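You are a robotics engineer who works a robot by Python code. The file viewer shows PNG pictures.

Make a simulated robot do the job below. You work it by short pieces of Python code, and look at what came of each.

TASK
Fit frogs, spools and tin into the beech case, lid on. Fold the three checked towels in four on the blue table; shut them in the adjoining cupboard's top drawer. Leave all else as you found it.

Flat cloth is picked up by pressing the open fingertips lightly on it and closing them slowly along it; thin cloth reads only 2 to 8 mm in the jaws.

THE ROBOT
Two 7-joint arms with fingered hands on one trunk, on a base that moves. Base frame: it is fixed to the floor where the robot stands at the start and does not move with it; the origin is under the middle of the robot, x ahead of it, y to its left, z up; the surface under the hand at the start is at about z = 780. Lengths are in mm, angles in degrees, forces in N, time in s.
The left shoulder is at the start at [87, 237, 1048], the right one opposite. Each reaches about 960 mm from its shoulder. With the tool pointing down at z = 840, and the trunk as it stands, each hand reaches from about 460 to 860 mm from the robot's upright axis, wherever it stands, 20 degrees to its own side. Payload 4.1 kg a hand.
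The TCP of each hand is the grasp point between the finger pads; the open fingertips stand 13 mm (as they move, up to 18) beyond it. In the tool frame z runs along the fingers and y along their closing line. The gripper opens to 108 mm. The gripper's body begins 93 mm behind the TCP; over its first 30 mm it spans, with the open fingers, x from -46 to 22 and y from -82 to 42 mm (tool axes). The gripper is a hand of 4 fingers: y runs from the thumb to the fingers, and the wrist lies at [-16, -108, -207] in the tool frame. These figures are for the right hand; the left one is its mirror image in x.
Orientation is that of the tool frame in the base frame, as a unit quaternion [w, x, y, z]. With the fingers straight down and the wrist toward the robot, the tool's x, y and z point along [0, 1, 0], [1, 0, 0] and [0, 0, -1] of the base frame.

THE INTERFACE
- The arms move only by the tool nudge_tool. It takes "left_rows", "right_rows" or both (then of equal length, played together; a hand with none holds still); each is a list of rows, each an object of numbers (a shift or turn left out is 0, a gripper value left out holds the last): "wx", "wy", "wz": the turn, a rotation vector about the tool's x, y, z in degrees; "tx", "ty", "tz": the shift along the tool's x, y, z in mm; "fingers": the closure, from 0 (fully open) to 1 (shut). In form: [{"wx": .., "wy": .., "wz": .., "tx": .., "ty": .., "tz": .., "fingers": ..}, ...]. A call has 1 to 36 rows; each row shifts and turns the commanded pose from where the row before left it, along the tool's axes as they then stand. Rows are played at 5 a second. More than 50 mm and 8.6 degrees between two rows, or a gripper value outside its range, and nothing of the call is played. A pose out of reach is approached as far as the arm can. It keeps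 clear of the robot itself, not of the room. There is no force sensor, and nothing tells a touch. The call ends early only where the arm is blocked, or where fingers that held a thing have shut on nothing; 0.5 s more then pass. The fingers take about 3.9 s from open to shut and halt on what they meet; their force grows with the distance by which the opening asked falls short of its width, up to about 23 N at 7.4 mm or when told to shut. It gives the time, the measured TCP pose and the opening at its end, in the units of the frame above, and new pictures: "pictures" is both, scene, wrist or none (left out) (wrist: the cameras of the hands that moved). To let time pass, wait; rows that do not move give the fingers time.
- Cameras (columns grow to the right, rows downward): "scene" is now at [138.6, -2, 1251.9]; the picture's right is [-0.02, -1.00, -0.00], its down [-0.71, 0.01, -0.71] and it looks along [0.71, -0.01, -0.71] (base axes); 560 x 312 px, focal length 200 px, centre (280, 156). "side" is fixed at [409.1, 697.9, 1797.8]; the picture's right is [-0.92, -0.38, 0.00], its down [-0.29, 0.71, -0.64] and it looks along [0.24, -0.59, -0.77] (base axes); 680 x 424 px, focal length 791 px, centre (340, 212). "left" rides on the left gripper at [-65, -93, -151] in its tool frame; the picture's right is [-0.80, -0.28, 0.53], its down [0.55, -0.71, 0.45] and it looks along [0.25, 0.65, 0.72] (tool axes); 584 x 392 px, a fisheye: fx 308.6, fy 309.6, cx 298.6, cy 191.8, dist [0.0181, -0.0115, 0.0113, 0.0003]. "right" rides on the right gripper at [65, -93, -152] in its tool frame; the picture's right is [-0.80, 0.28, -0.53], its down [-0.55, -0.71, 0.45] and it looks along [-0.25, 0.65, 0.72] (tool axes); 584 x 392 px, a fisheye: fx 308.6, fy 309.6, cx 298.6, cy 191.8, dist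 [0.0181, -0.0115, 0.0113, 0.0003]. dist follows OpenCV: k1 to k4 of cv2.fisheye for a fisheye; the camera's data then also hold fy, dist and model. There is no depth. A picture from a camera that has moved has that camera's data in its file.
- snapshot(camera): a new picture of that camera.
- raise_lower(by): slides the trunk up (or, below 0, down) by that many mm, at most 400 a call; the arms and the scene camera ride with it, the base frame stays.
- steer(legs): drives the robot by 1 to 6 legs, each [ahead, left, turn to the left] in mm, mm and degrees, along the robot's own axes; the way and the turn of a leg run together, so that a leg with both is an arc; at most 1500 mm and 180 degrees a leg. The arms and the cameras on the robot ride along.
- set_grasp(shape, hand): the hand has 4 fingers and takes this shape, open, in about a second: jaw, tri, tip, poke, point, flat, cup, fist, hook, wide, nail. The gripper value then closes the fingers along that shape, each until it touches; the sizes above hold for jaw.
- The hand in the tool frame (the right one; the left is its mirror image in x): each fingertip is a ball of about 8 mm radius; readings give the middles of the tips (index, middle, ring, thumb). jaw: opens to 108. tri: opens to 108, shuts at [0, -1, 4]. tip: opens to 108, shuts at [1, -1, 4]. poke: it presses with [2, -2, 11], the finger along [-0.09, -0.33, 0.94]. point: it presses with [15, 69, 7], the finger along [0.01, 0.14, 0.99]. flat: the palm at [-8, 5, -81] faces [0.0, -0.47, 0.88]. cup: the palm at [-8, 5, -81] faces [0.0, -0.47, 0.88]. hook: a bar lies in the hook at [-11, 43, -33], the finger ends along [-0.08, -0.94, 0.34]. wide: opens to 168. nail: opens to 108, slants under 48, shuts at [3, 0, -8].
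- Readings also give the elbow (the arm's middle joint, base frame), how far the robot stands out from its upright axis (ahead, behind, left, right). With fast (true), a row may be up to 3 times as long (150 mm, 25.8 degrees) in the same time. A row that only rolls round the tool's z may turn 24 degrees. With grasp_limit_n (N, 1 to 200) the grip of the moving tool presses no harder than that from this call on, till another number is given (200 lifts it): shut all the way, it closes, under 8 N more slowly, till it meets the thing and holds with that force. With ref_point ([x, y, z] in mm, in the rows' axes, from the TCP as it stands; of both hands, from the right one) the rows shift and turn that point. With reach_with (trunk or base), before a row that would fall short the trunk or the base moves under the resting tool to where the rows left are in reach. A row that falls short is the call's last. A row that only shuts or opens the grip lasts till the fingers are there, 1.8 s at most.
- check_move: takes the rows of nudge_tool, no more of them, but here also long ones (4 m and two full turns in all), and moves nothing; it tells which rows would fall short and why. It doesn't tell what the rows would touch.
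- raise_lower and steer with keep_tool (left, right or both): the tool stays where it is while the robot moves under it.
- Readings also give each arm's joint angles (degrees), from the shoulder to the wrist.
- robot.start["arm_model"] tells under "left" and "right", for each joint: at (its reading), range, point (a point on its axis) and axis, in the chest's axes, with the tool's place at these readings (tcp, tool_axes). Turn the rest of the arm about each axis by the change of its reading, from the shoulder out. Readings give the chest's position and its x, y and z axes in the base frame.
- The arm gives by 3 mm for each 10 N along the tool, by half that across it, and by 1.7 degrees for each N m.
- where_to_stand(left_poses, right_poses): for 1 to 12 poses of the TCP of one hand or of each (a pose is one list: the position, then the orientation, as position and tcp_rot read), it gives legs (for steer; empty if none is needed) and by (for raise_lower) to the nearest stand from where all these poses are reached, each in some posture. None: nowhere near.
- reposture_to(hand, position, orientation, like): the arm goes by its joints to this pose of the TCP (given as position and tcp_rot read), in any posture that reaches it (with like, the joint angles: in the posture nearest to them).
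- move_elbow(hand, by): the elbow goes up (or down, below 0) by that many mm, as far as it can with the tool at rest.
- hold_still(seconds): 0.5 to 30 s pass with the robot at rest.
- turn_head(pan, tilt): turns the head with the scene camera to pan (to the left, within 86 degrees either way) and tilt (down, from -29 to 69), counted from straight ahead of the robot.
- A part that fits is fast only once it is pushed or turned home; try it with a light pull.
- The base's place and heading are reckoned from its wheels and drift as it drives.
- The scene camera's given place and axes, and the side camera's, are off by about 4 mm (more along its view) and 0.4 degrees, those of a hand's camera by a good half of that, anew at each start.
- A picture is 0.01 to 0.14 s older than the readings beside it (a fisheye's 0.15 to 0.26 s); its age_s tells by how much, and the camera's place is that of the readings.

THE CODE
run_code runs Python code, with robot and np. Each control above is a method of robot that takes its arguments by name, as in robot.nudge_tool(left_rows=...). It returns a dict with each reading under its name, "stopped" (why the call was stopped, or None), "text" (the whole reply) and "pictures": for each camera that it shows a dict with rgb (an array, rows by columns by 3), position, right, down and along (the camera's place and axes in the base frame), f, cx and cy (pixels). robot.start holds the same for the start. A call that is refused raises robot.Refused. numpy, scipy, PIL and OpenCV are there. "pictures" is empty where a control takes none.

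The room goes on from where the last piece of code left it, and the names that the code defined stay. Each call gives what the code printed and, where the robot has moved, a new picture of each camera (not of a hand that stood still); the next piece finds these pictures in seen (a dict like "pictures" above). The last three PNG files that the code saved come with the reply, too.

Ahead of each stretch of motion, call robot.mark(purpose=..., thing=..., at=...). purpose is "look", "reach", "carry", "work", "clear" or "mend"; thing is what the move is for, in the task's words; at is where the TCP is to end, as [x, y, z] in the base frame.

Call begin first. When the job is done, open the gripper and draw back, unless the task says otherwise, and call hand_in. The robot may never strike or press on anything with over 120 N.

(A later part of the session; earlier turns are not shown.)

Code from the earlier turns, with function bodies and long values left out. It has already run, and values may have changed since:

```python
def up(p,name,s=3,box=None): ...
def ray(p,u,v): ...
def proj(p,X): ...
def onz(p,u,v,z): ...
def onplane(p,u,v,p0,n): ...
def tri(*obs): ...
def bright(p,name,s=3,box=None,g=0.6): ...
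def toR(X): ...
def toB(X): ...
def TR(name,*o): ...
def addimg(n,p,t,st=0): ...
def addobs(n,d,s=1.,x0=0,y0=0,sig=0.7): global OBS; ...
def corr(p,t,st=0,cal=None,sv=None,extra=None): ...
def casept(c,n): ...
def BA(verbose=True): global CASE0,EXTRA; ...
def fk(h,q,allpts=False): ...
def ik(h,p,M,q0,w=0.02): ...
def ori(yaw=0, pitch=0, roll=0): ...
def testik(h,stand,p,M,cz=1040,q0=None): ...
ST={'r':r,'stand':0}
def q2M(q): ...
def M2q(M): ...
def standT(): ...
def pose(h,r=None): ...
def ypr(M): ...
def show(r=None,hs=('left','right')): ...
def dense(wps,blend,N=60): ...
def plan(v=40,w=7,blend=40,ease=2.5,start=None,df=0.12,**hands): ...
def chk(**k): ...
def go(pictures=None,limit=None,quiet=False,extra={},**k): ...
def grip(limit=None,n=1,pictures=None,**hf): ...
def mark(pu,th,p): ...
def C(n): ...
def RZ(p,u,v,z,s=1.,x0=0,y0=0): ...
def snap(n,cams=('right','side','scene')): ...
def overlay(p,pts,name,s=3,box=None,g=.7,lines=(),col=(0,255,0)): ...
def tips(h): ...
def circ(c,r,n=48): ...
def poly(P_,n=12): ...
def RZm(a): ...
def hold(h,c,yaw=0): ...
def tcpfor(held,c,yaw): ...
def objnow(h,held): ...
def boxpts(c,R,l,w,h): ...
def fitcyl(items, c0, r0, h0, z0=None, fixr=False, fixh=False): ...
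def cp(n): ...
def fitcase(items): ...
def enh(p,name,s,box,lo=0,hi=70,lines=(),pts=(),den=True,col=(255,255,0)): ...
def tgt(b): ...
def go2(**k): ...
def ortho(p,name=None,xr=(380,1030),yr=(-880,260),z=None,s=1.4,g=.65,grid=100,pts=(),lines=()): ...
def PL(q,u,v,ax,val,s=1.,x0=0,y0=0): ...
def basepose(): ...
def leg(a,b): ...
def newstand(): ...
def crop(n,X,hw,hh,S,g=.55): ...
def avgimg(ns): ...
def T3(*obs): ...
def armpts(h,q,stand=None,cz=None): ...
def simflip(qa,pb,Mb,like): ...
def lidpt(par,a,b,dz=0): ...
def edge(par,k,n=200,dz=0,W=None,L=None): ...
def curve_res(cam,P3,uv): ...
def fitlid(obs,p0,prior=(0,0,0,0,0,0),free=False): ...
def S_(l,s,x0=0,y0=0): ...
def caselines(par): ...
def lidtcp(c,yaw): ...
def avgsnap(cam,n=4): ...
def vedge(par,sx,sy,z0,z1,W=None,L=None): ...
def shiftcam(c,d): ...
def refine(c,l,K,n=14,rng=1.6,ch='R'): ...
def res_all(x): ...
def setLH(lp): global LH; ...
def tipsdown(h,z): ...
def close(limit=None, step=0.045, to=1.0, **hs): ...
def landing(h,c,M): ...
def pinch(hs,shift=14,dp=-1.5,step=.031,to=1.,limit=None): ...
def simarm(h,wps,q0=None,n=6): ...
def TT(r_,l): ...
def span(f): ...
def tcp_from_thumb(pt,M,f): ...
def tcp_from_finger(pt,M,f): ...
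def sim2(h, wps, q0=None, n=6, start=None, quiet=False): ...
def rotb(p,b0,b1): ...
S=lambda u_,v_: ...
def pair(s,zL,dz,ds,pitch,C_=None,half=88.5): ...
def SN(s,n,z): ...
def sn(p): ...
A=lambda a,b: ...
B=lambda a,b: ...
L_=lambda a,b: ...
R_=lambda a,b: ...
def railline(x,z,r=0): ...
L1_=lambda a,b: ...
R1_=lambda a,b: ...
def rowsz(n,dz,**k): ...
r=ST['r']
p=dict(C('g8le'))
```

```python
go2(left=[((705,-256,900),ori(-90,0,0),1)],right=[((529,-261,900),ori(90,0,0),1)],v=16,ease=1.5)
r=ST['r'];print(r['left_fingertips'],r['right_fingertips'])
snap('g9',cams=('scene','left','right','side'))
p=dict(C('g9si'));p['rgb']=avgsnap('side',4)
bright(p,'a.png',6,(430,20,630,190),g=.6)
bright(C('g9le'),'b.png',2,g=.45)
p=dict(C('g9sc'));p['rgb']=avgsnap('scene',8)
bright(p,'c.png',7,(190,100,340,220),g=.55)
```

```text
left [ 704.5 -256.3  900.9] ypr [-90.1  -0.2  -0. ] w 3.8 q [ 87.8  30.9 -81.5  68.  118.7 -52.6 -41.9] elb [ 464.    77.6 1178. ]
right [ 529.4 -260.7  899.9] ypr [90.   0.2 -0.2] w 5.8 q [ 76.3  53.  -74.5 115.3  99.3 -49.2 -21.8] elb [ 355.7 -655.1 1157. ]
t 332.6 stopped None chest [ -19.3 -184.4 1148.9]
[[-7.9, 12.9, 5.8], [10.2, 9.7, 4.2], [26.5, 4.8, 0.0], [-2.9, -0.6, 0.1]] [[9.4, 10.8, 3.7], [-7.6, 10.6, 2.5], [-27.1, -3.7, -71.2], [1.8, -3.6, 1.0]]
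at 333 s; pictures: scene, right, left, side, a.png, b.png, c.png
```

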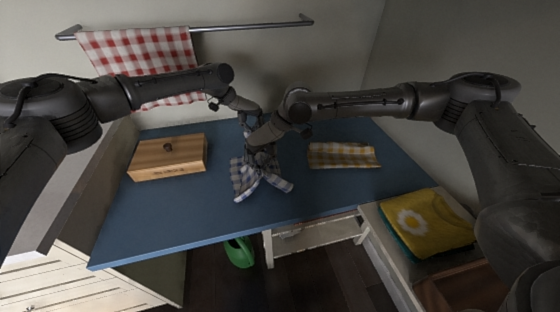

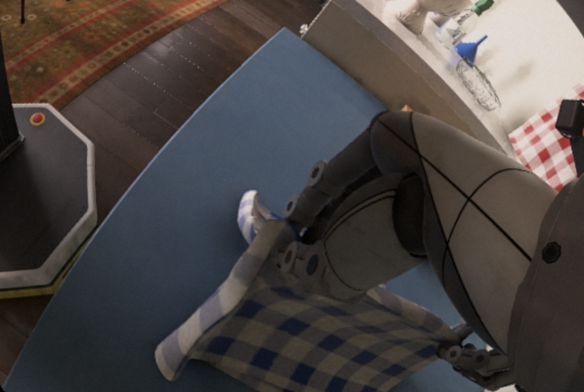

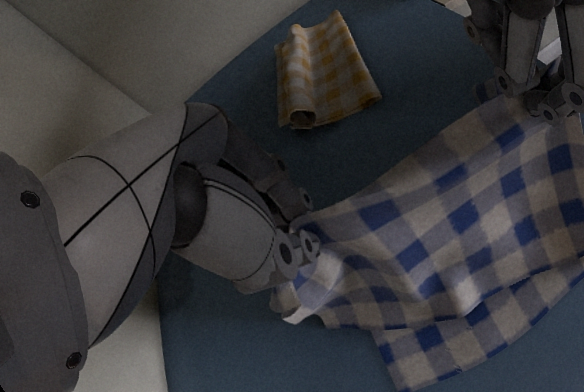

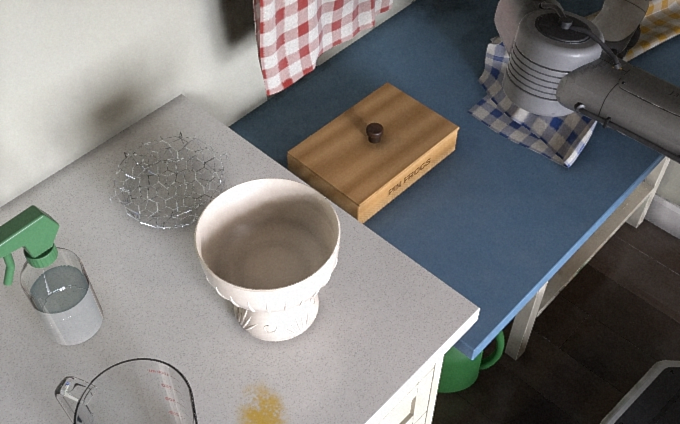

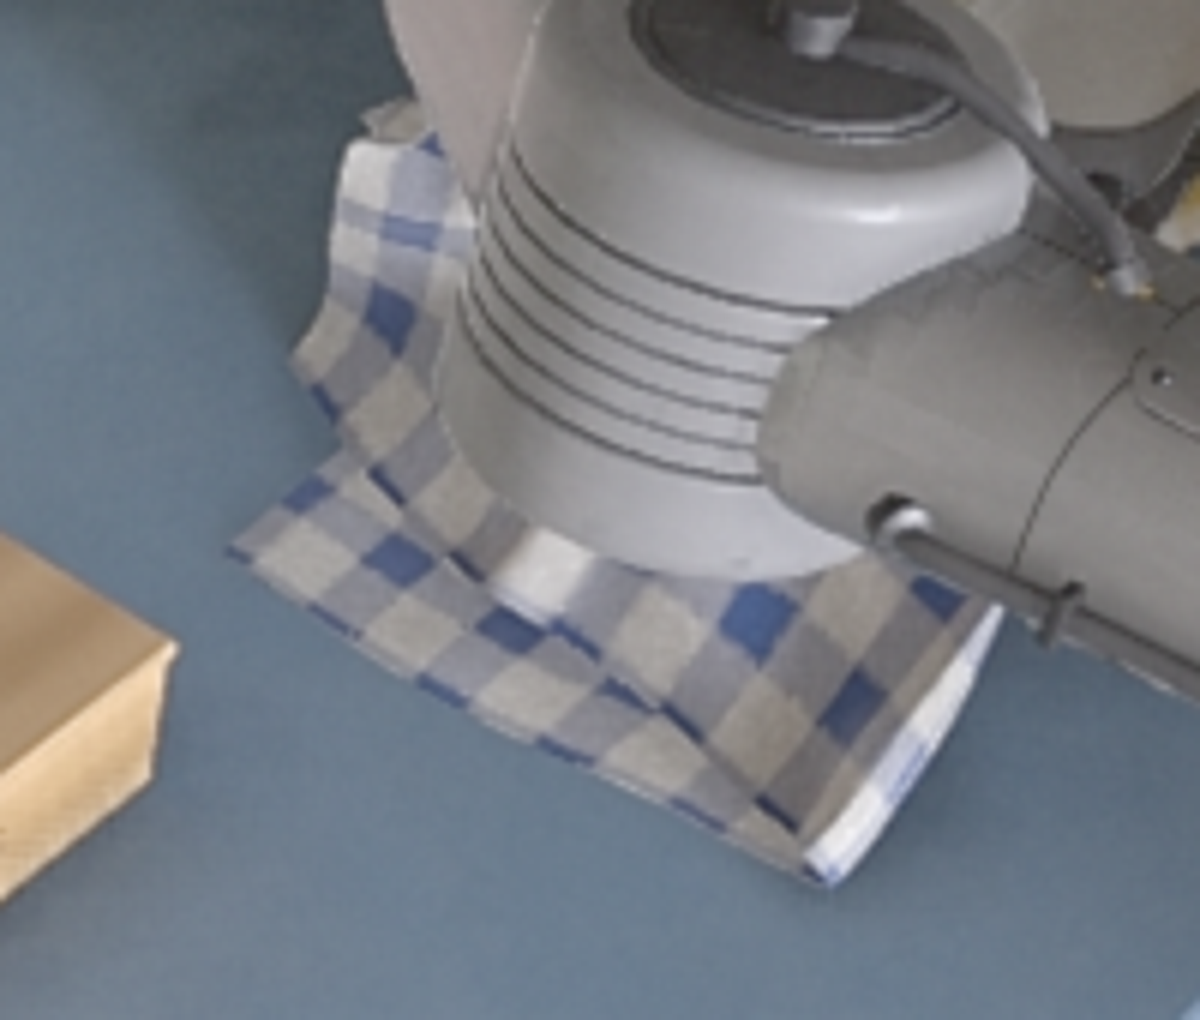

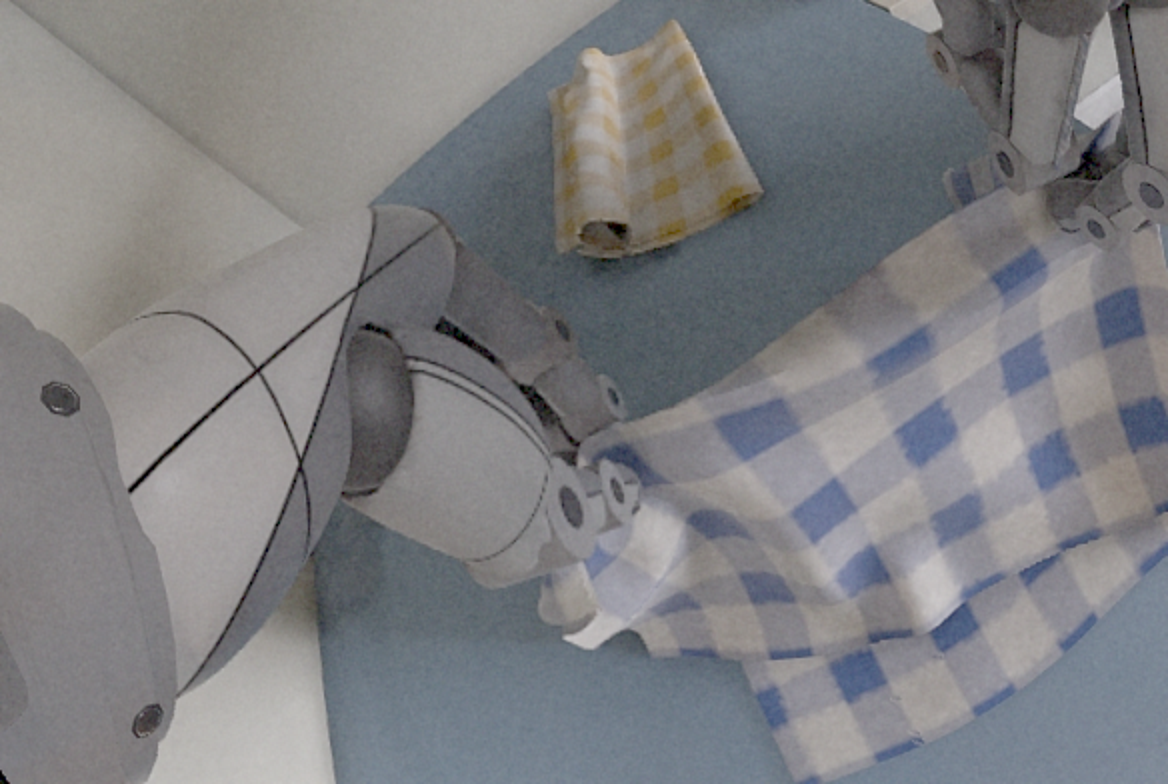

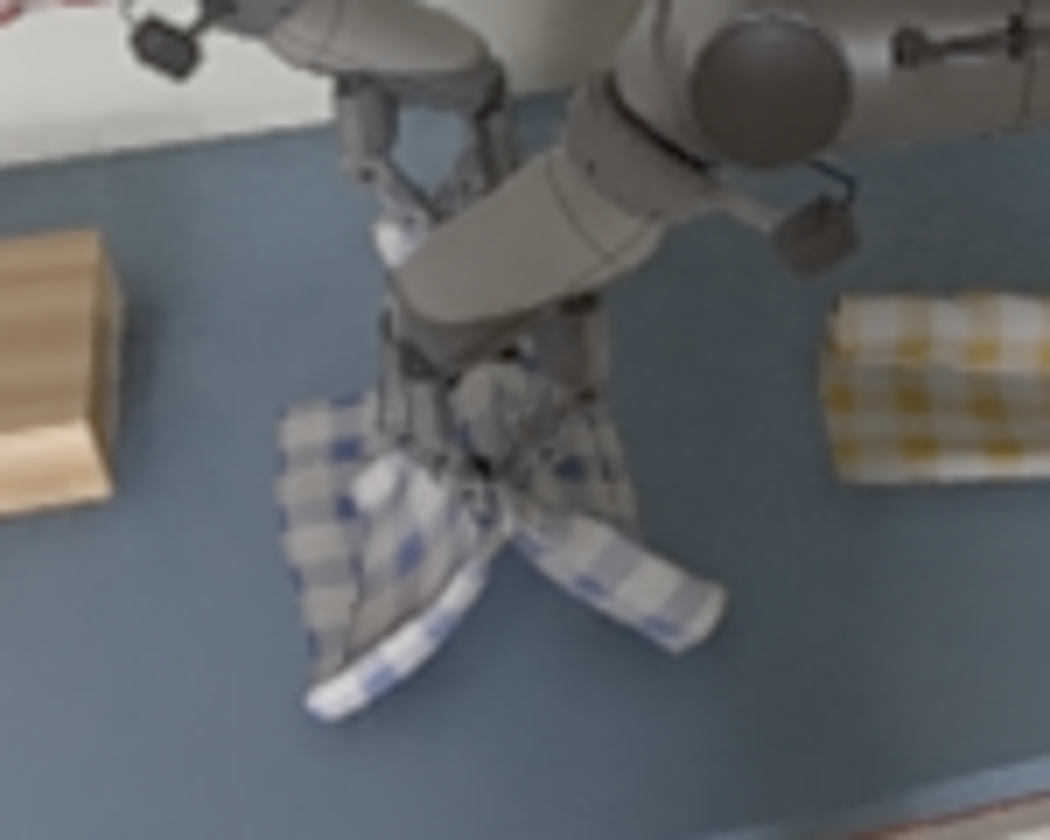

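```python
Si=lambda a,b:('g9si',a,b,6,430,20);Le=lambda a,b:('g9le',a,b,2,0,0);Sc=lambda a,b:('g9sc',a,b,7,190,100)
print('bottom far-left corner',T3(Si(226,548),Le(795,782),Sc(283,405)))
print('hem sq col1',T3(Si(308,494),Le(768,708)))
print('row5 col1',T3(Si(398,560),Le(857,672),Sc(347,447)))
print('row4 col1',T3(Si(512,630),Le(953,625),Sc(347,505)))
print('top corner',T3(Si(290,360),Le(650,655)))
print('fold corner L',T3(Si(830,885),Sc(318,715)))
print('fold corner R',T3(Sc(700,635),('g9ri',165,372,1,0,0)))
ortho(C('g9si'),'a.png',xr=(440,800),yr=(-460,-40),z=785,s=2.6,grid=40,g=.6)
p=dict(C('g9ri'));p['rgb']=avgsnap('right',5)
bright(p,'b.png',3,(130,160,520,392),g=.5)
```

```text
bottom far-left corner (array([ 719.2, -159.3,  783.9]), [1.5, 3.8, 2.7])
hem sq col1 (array([ 717.1, -197.9,  781.5]), [0.7, 0.7])
row5 col1 (array([ 676.2, -191. ,  784.7]), [2.0, 3.5, 1.8])
row4 col1 (array([ 631.9, -187.3,  786.5]), [1.5, 3.5, 2.3])
top corner (array([ 760.3, -245.6,  781.3]), [0.2, 0.2])
fold corner L (array([ 502.4, -158.4,  788.7]), [0.1, 0.1])
fold corner R (array([ 511.6, -351.1,  773.7]), [2.8, 2.8])
at 333 s; pictures: a.png, b.png
```

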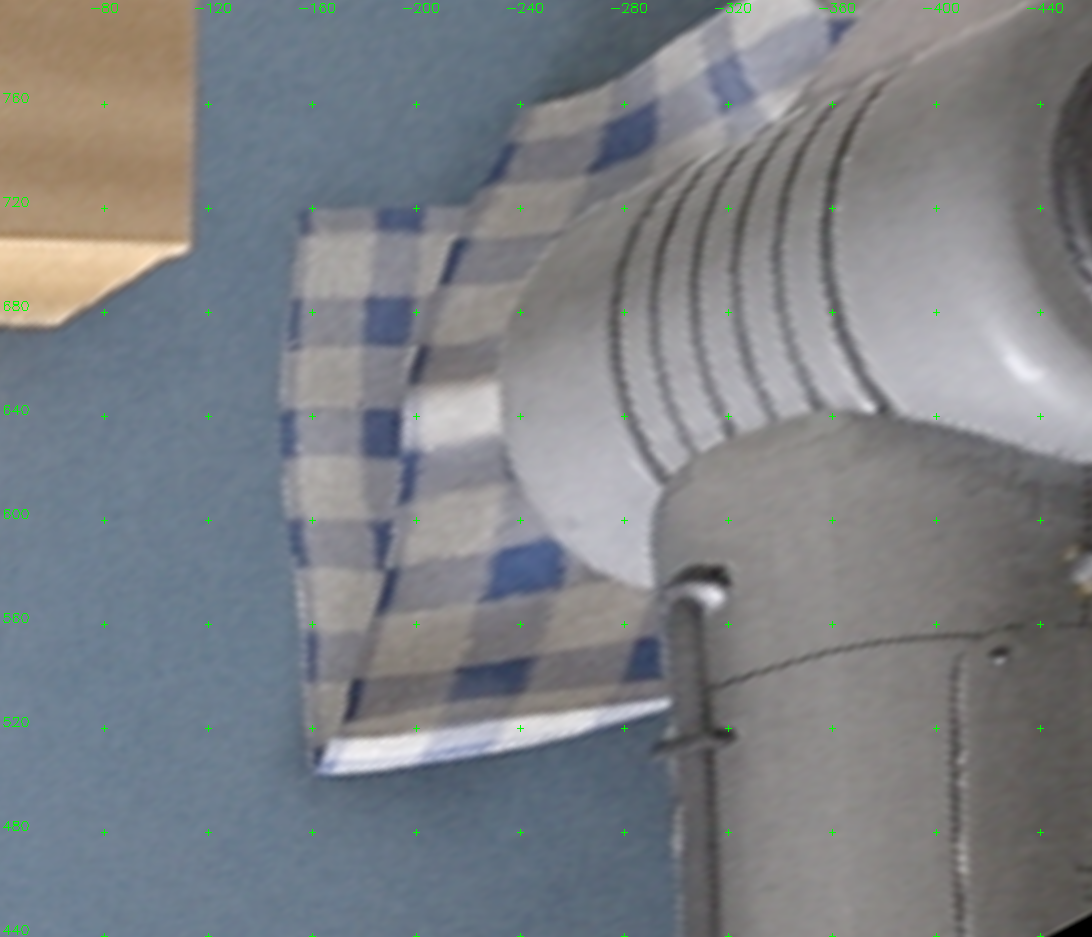

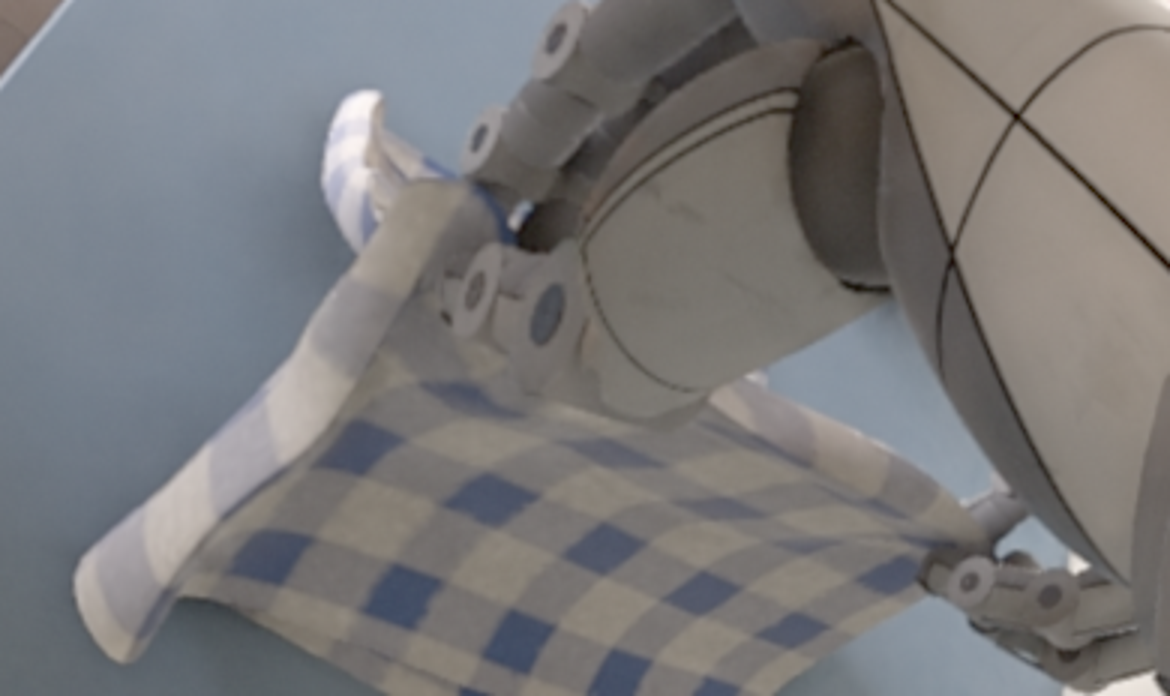

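```python
go2(left=[((700,-254,960),ori(-90,0,0),1),((625,-225,1000),ori(-90,0,0),1)],right=[((524,-259,960),ori(90,0,0),1),((448,-229,1000),ori(90,0,0),1)],v=22,blend=40)
r=ST['r'];print(r['left_fingertips'],r['right_fingertips'])
snap('h0',cams=('scene','left','right','side'))
p=dict(C('h0si'));p['rgb']=avgsnap('side',4)
bright(p,'a.png',5,(460,20,680,220),g=.6)
bright(C('h0le'),'b.png',2,g=.45)
p=dict(C('h0sc'));p['rgb']=avgsnap('scene',8)
bright(p,'c.png',6,(170,70,340,230),g=.55)
```

```text
left [ 624.3 -224.1  999.8] ypr [-90.    0.2  -0.1] w 3.8 q [ 96.7  46.9 -84.1  94.9 119.5 -48.5 -27. ] elb [ 436.5  160.2 1260. ]
right [ 448.5 -228.9 1000.9] ypr [90.  -0.2  0.3] w 5.8 q [ 85.6  57.2 -70.  130.4 100.8 -51.3  -3.8] elb [ 347.  -660.5 1220. ]
t 335.2 stopped None chest [ -20.  -184.  1146.9]
[[-7.9, 12.9, 5.8], [10.2, 9.7, 4.2], [26.5, 4.8, 0.0], [-2.9, -0.6, 0.1]] [[9.4, 10.8, 3.7], [-7.6, 10.6, 2.5], [-27.1, -3.7, -71.2], [1.8, -3.6, 1.0]]
at 335 s; pictures: scene, right, left, side, a.png, b.png, c.png
```

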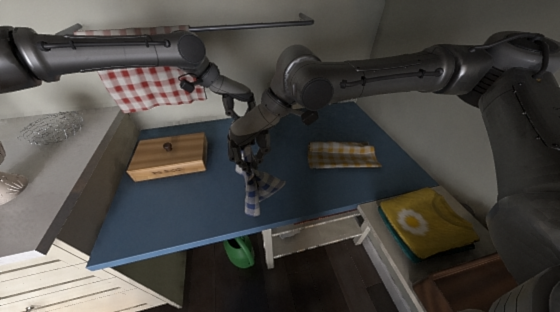

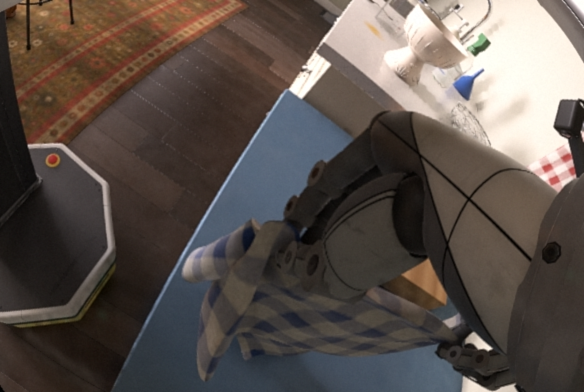

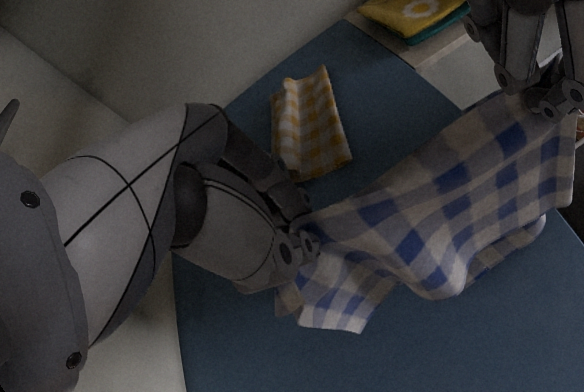

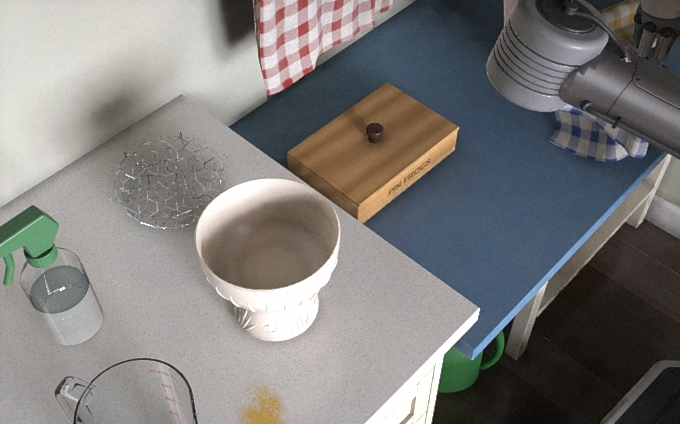

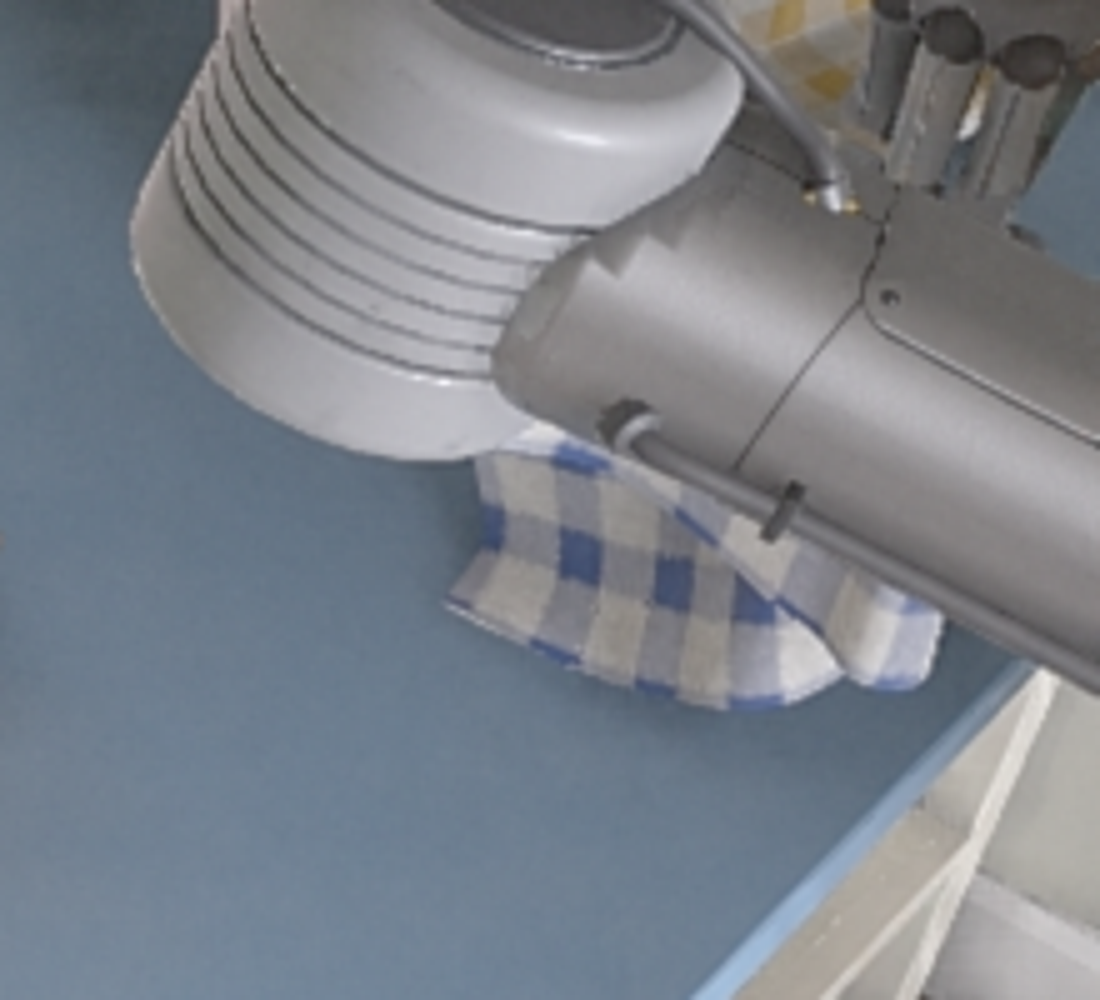

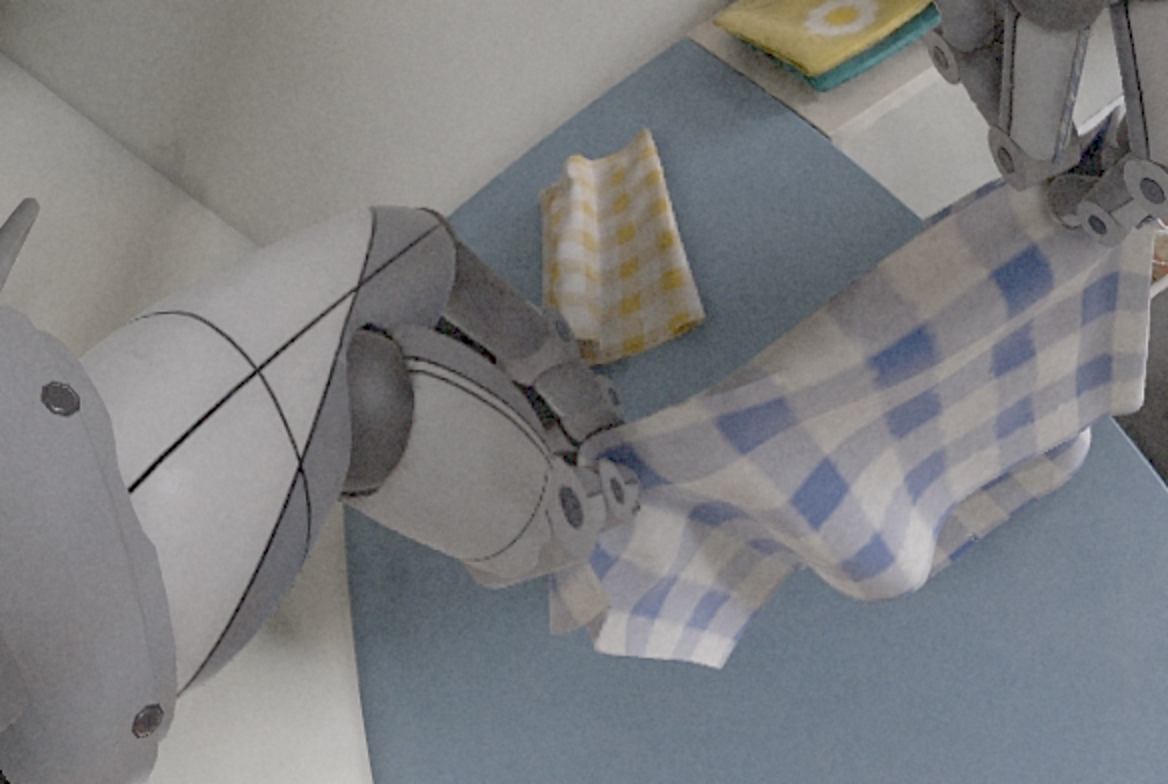

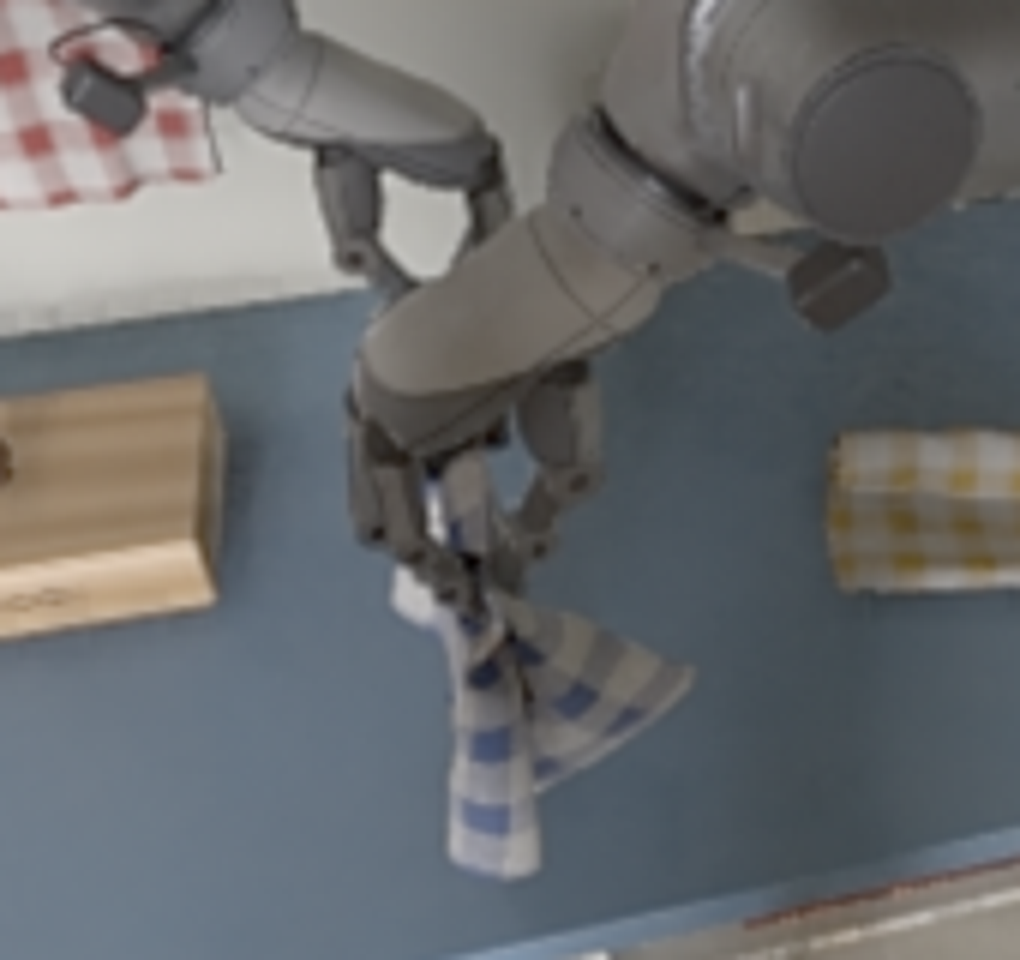

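```python
print('left tube',T3(('h0sc',495,872,6,170,70),('h0si',905,680,5,460,20),('h0le',1130,408,2,0,0)))
print('right tube',T3(('h0sc',692,675,6,170,70),('h0ri',205,378,1,0,0)))
print('right tube?',T3(('h0sc',495,872,6,170,70),('h0ri',187,275,1,0,0)))
print('inner corner',T3(('h0si',446,603,5,460,20),('h0le',935,575,2,0,0)))
print('top corner',T3(('h0sc',400,600,6,170,70),('h0le',722,666,2,0,0)))
p=dict(C('h0ri'));p['rgb']=avgsnap('right',5)
bright(p,'a.png',3,(130,160,520,392),g=.5)
```

```text
left tube (array([ 409.8, -204.3,  843.5]), [2.2, 5.1, 6.7])
right tube (array([ 454.4, -313.1,  901.7]), [0.1, 0.1])
right tube? (array([ 416.2, -211.6,  822.3]), [6.9, 6.9])
inner corner (array([ 552. , -192.3,  795.3]), [11.2, 11.2])
top corner (array([ 668.5, -194.7,  778.6]), [24.2, 24.2])
at 335 s; pictures: a.png
```

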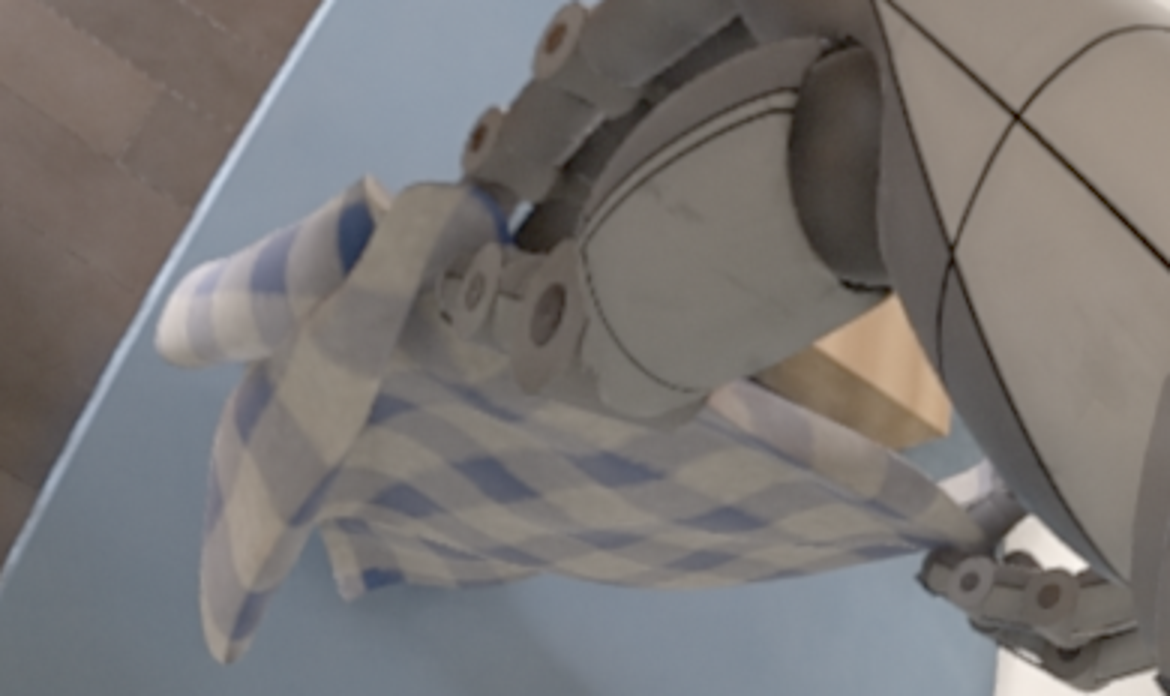

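```python
mark('mend','blue checked towel: set it back down spread',(545,-260,812))
Wr=[(572,-212,1025),(570,-218,958),(560,-258,895),(548,-260,812)]
go2(left=[((x+176,y+3,z),ori(-90,0,0),1) for x,y,z in Wr],right=[((x,y,z),ori(90,0,0),1) for x,y,z in Wr],v=[28,22,16,14],blend=25)
snap('h1',cams=('scene','left','right','side'))
p=dict(C('h1si'));p['rgb']=avgsnap('side',4)
bright(p,'a.png',5,(420,10,640,210),g=.6)
bright(C('h1le'),'b.png',2,g=.45)
p=dict(C('h1sc'));p['rgb']=avgsnap('scene',8)
bright(p,'c.png',7,(190,100,340,220),g=.55)
```

```text
left [ 725.1 -257.5  811.5] ypr [-89.8   0.   -0.1] w 3.8 q [ 81.   22.4 -79.6  53.1 117.7 -53.2 -52.1] elb [ 462.9   37.7 1113. ]
right [ 549.1 -259.3  813.2] ypr [90.   0.3 -0.2] w 5.8 q [ 70.2  47.6 -77.9 107.3  95.2 -45.6 -27.8] elb [ 363.3 -638.4 1104. ]
t 340.1 stopped None chest [ -19.6 -184.4 1146.3]
at 340 s; pictures: scene, right, left, side, a.png, b.png, c.png
```

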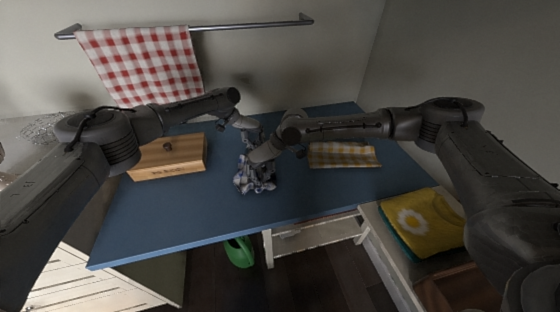

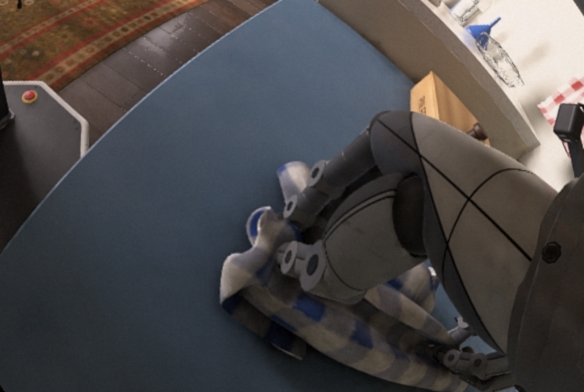

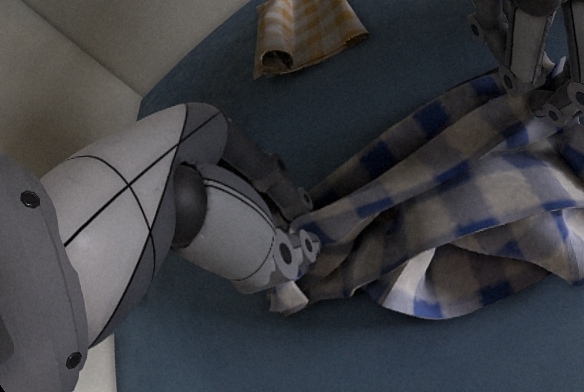

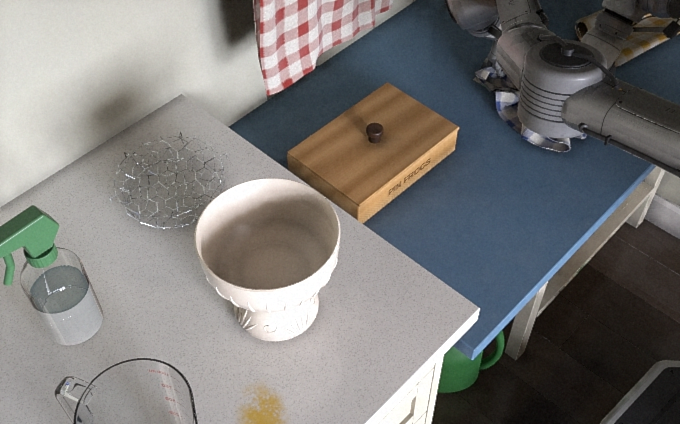

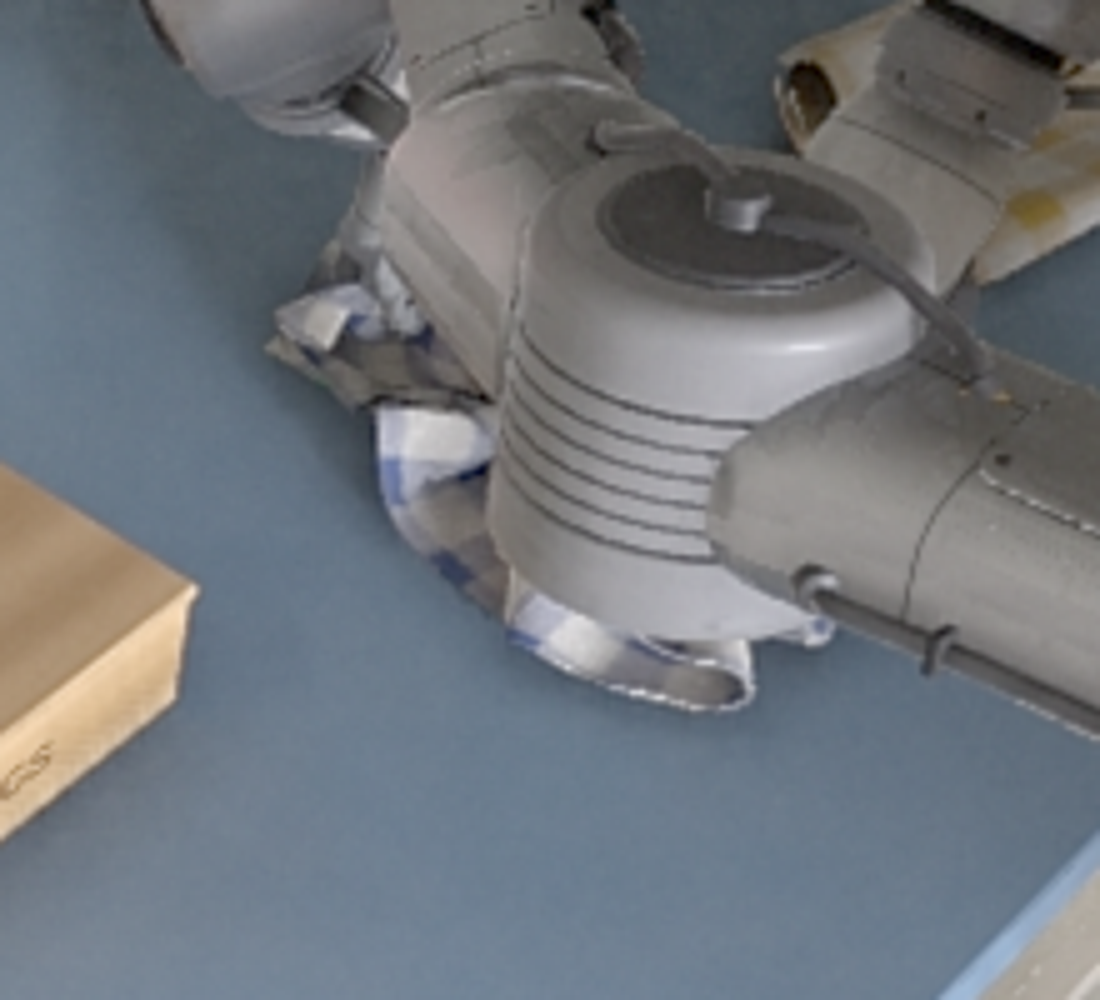

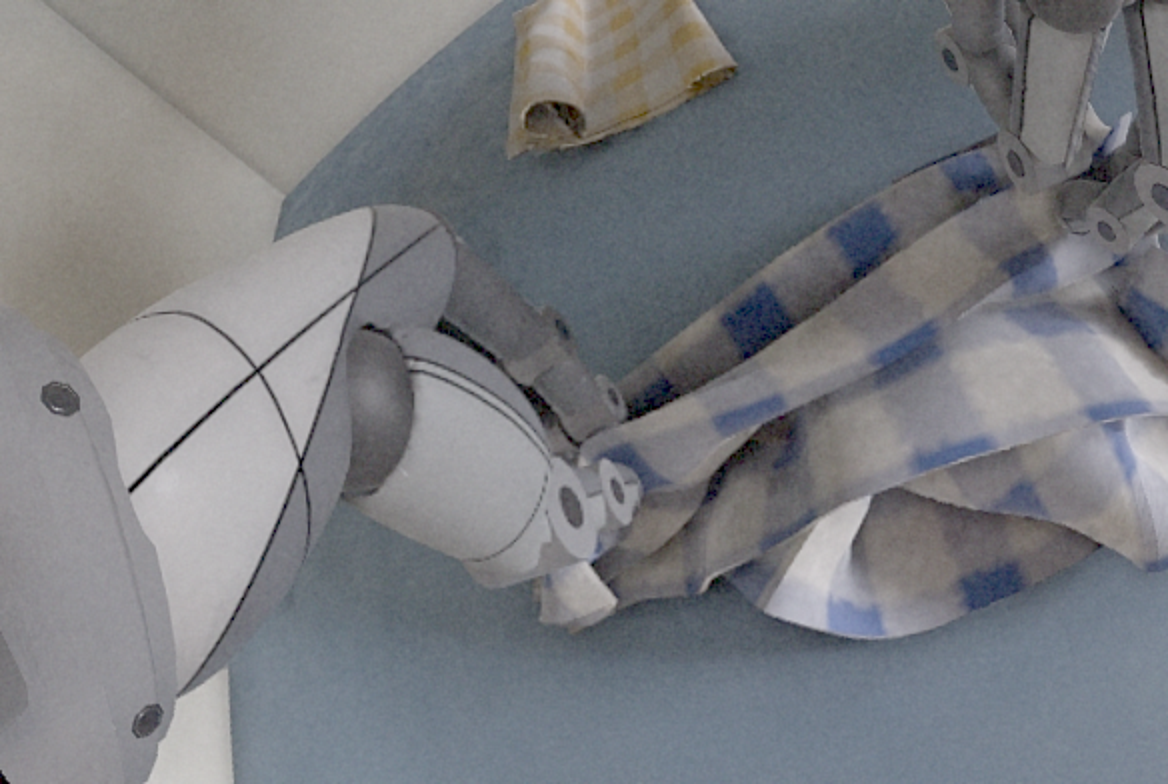

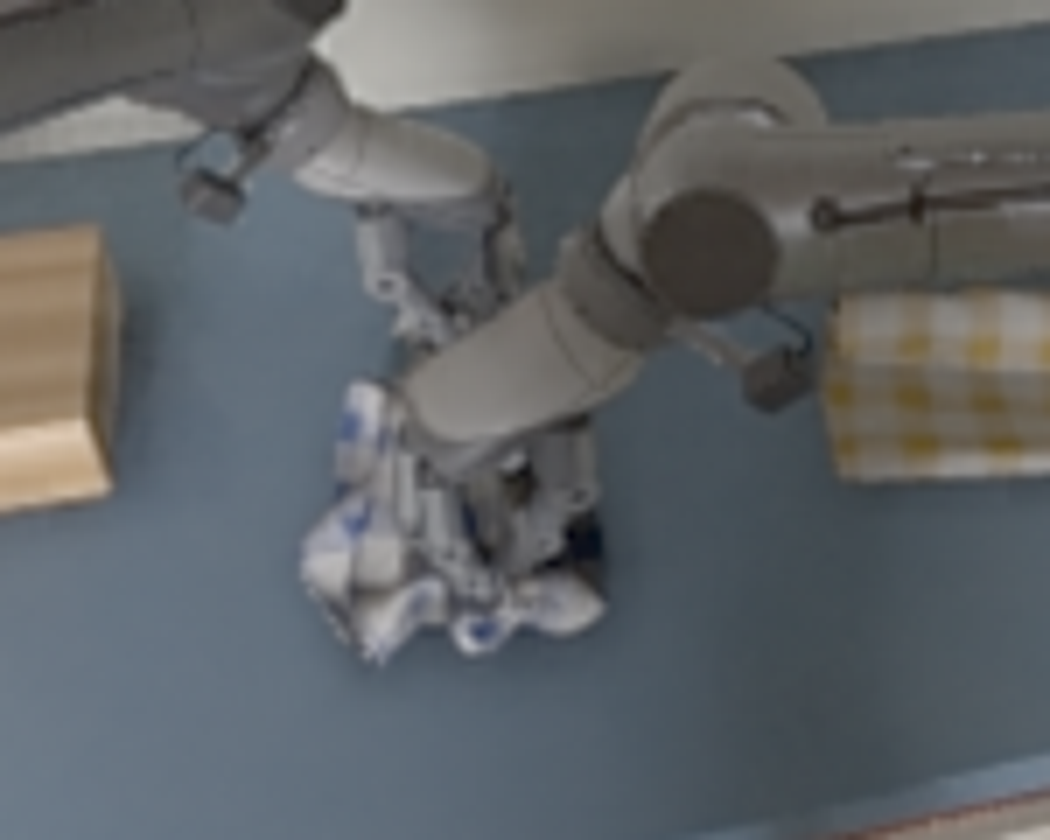

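```python
Wl=[((725,-257,815),ori(-90,0,0),.8),((720,-245,870),ori(-85,0,0),.7),((620,-150,900),ori(-45,0,0),.66),((535,-150,885),ori(-15,0,0),.66)]
Wr=[((549,-260,814),ori(90,2,0),1),((549,-268,816),ori(90,10,0),1),((549,-285,818),ori(90,25,0),1),((549,-292,818),ori(90,32,0),1)]
simarm('left',[w[:2] for w in Wl]);simarm('right',[w[:2] for w in Wr])
mark('mend','blue checked towel: regrasp its left fold corner',(520,-175,800))
go2(left=Wl,right=Wr,v=[8,16,30,26],w=7,df=.05,blend=20)
snap('h2',cams=('scene','left','right','side'))
p=dict(C('h2si'));p['rgb']=avgsnap('side',4)
bright(p,'a.png',5,(420,10,640,210),g=.6)
bright(C('h2le'),'b.png',2,g=.45)
bright(C('h2ri'),'c.png',2,g=.55)
```

```text
left [ 725 -257  815] q [ 81.  21. -79.  51. 118. -55. -54.] e 0.0 el [ 463.   31. 1111.] wr [ 741. -149. 1022.]
left [ 720 -245  870] q [ 85.  29. -82.  64. 117. -50. -41.] e 0.0 el [ 466.   73. 1155.] wr [ 727. -136. 1077.]
left [ 620 -150  900] q [ 85.  56. -95. 115.  55. -40.  54.] e 0.0 el [ 413.  235. 1202.] wr [ 555.  -62. 1107.]
left [ 535 -150  885] q [ 78.  53. -92. 132.  36. -74.  98.] e 0.0 el [ 419.  229. 1158.] wr [ 435. -106. 1092.]
right [ 549 -260  814] q [ 69.  47. -77. 106.  98. -45. -31.] e 0.0 el [ 361. -640. 1099.] wr [ 565. -375. 1017.]
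right [ 549 -268  816] q [ 64.  50. -71. 105. 105. -43. -41.] e 0.0 el [ 342. -660. 1079.] wr [ 565. -410. 1001.]
right [ 549 -285  818] q [ 52.  51. -58. 100. 121. -46. -61.] e 0.0 el [ 304. -682. 1029.] wr [ 565. -470.  960.]
right [ 549 -292  818] q [ 47.  50. -52.  96. 128. -49. -70.] e 0.0 el [ 288. -683. 1003.] wr [ 565. -493.  936.]
left [ 534.6 -149.9  884.9] ypr [-15.1  -0.1  -0.1] w 34.6 q [  88.3   53.1 -103.5  133.2   35.5  -68.   105.5] elb [ 422.3  215.7 1210. ]
right [ 547.4 -292.3  816.1] ypr [90.3 31.6  0.1] w 5.8 q [ 47.6  50.5 -52.7  97.3 128.5 -48.3 -70. ] elb [ 287.1 -685.9 1009. ]
t 344.6 stopped None chest [ -20.5 -184.  1146.8]
at 345 s; pictures: scene, right, left, side, a.png, b.png, c.png
```

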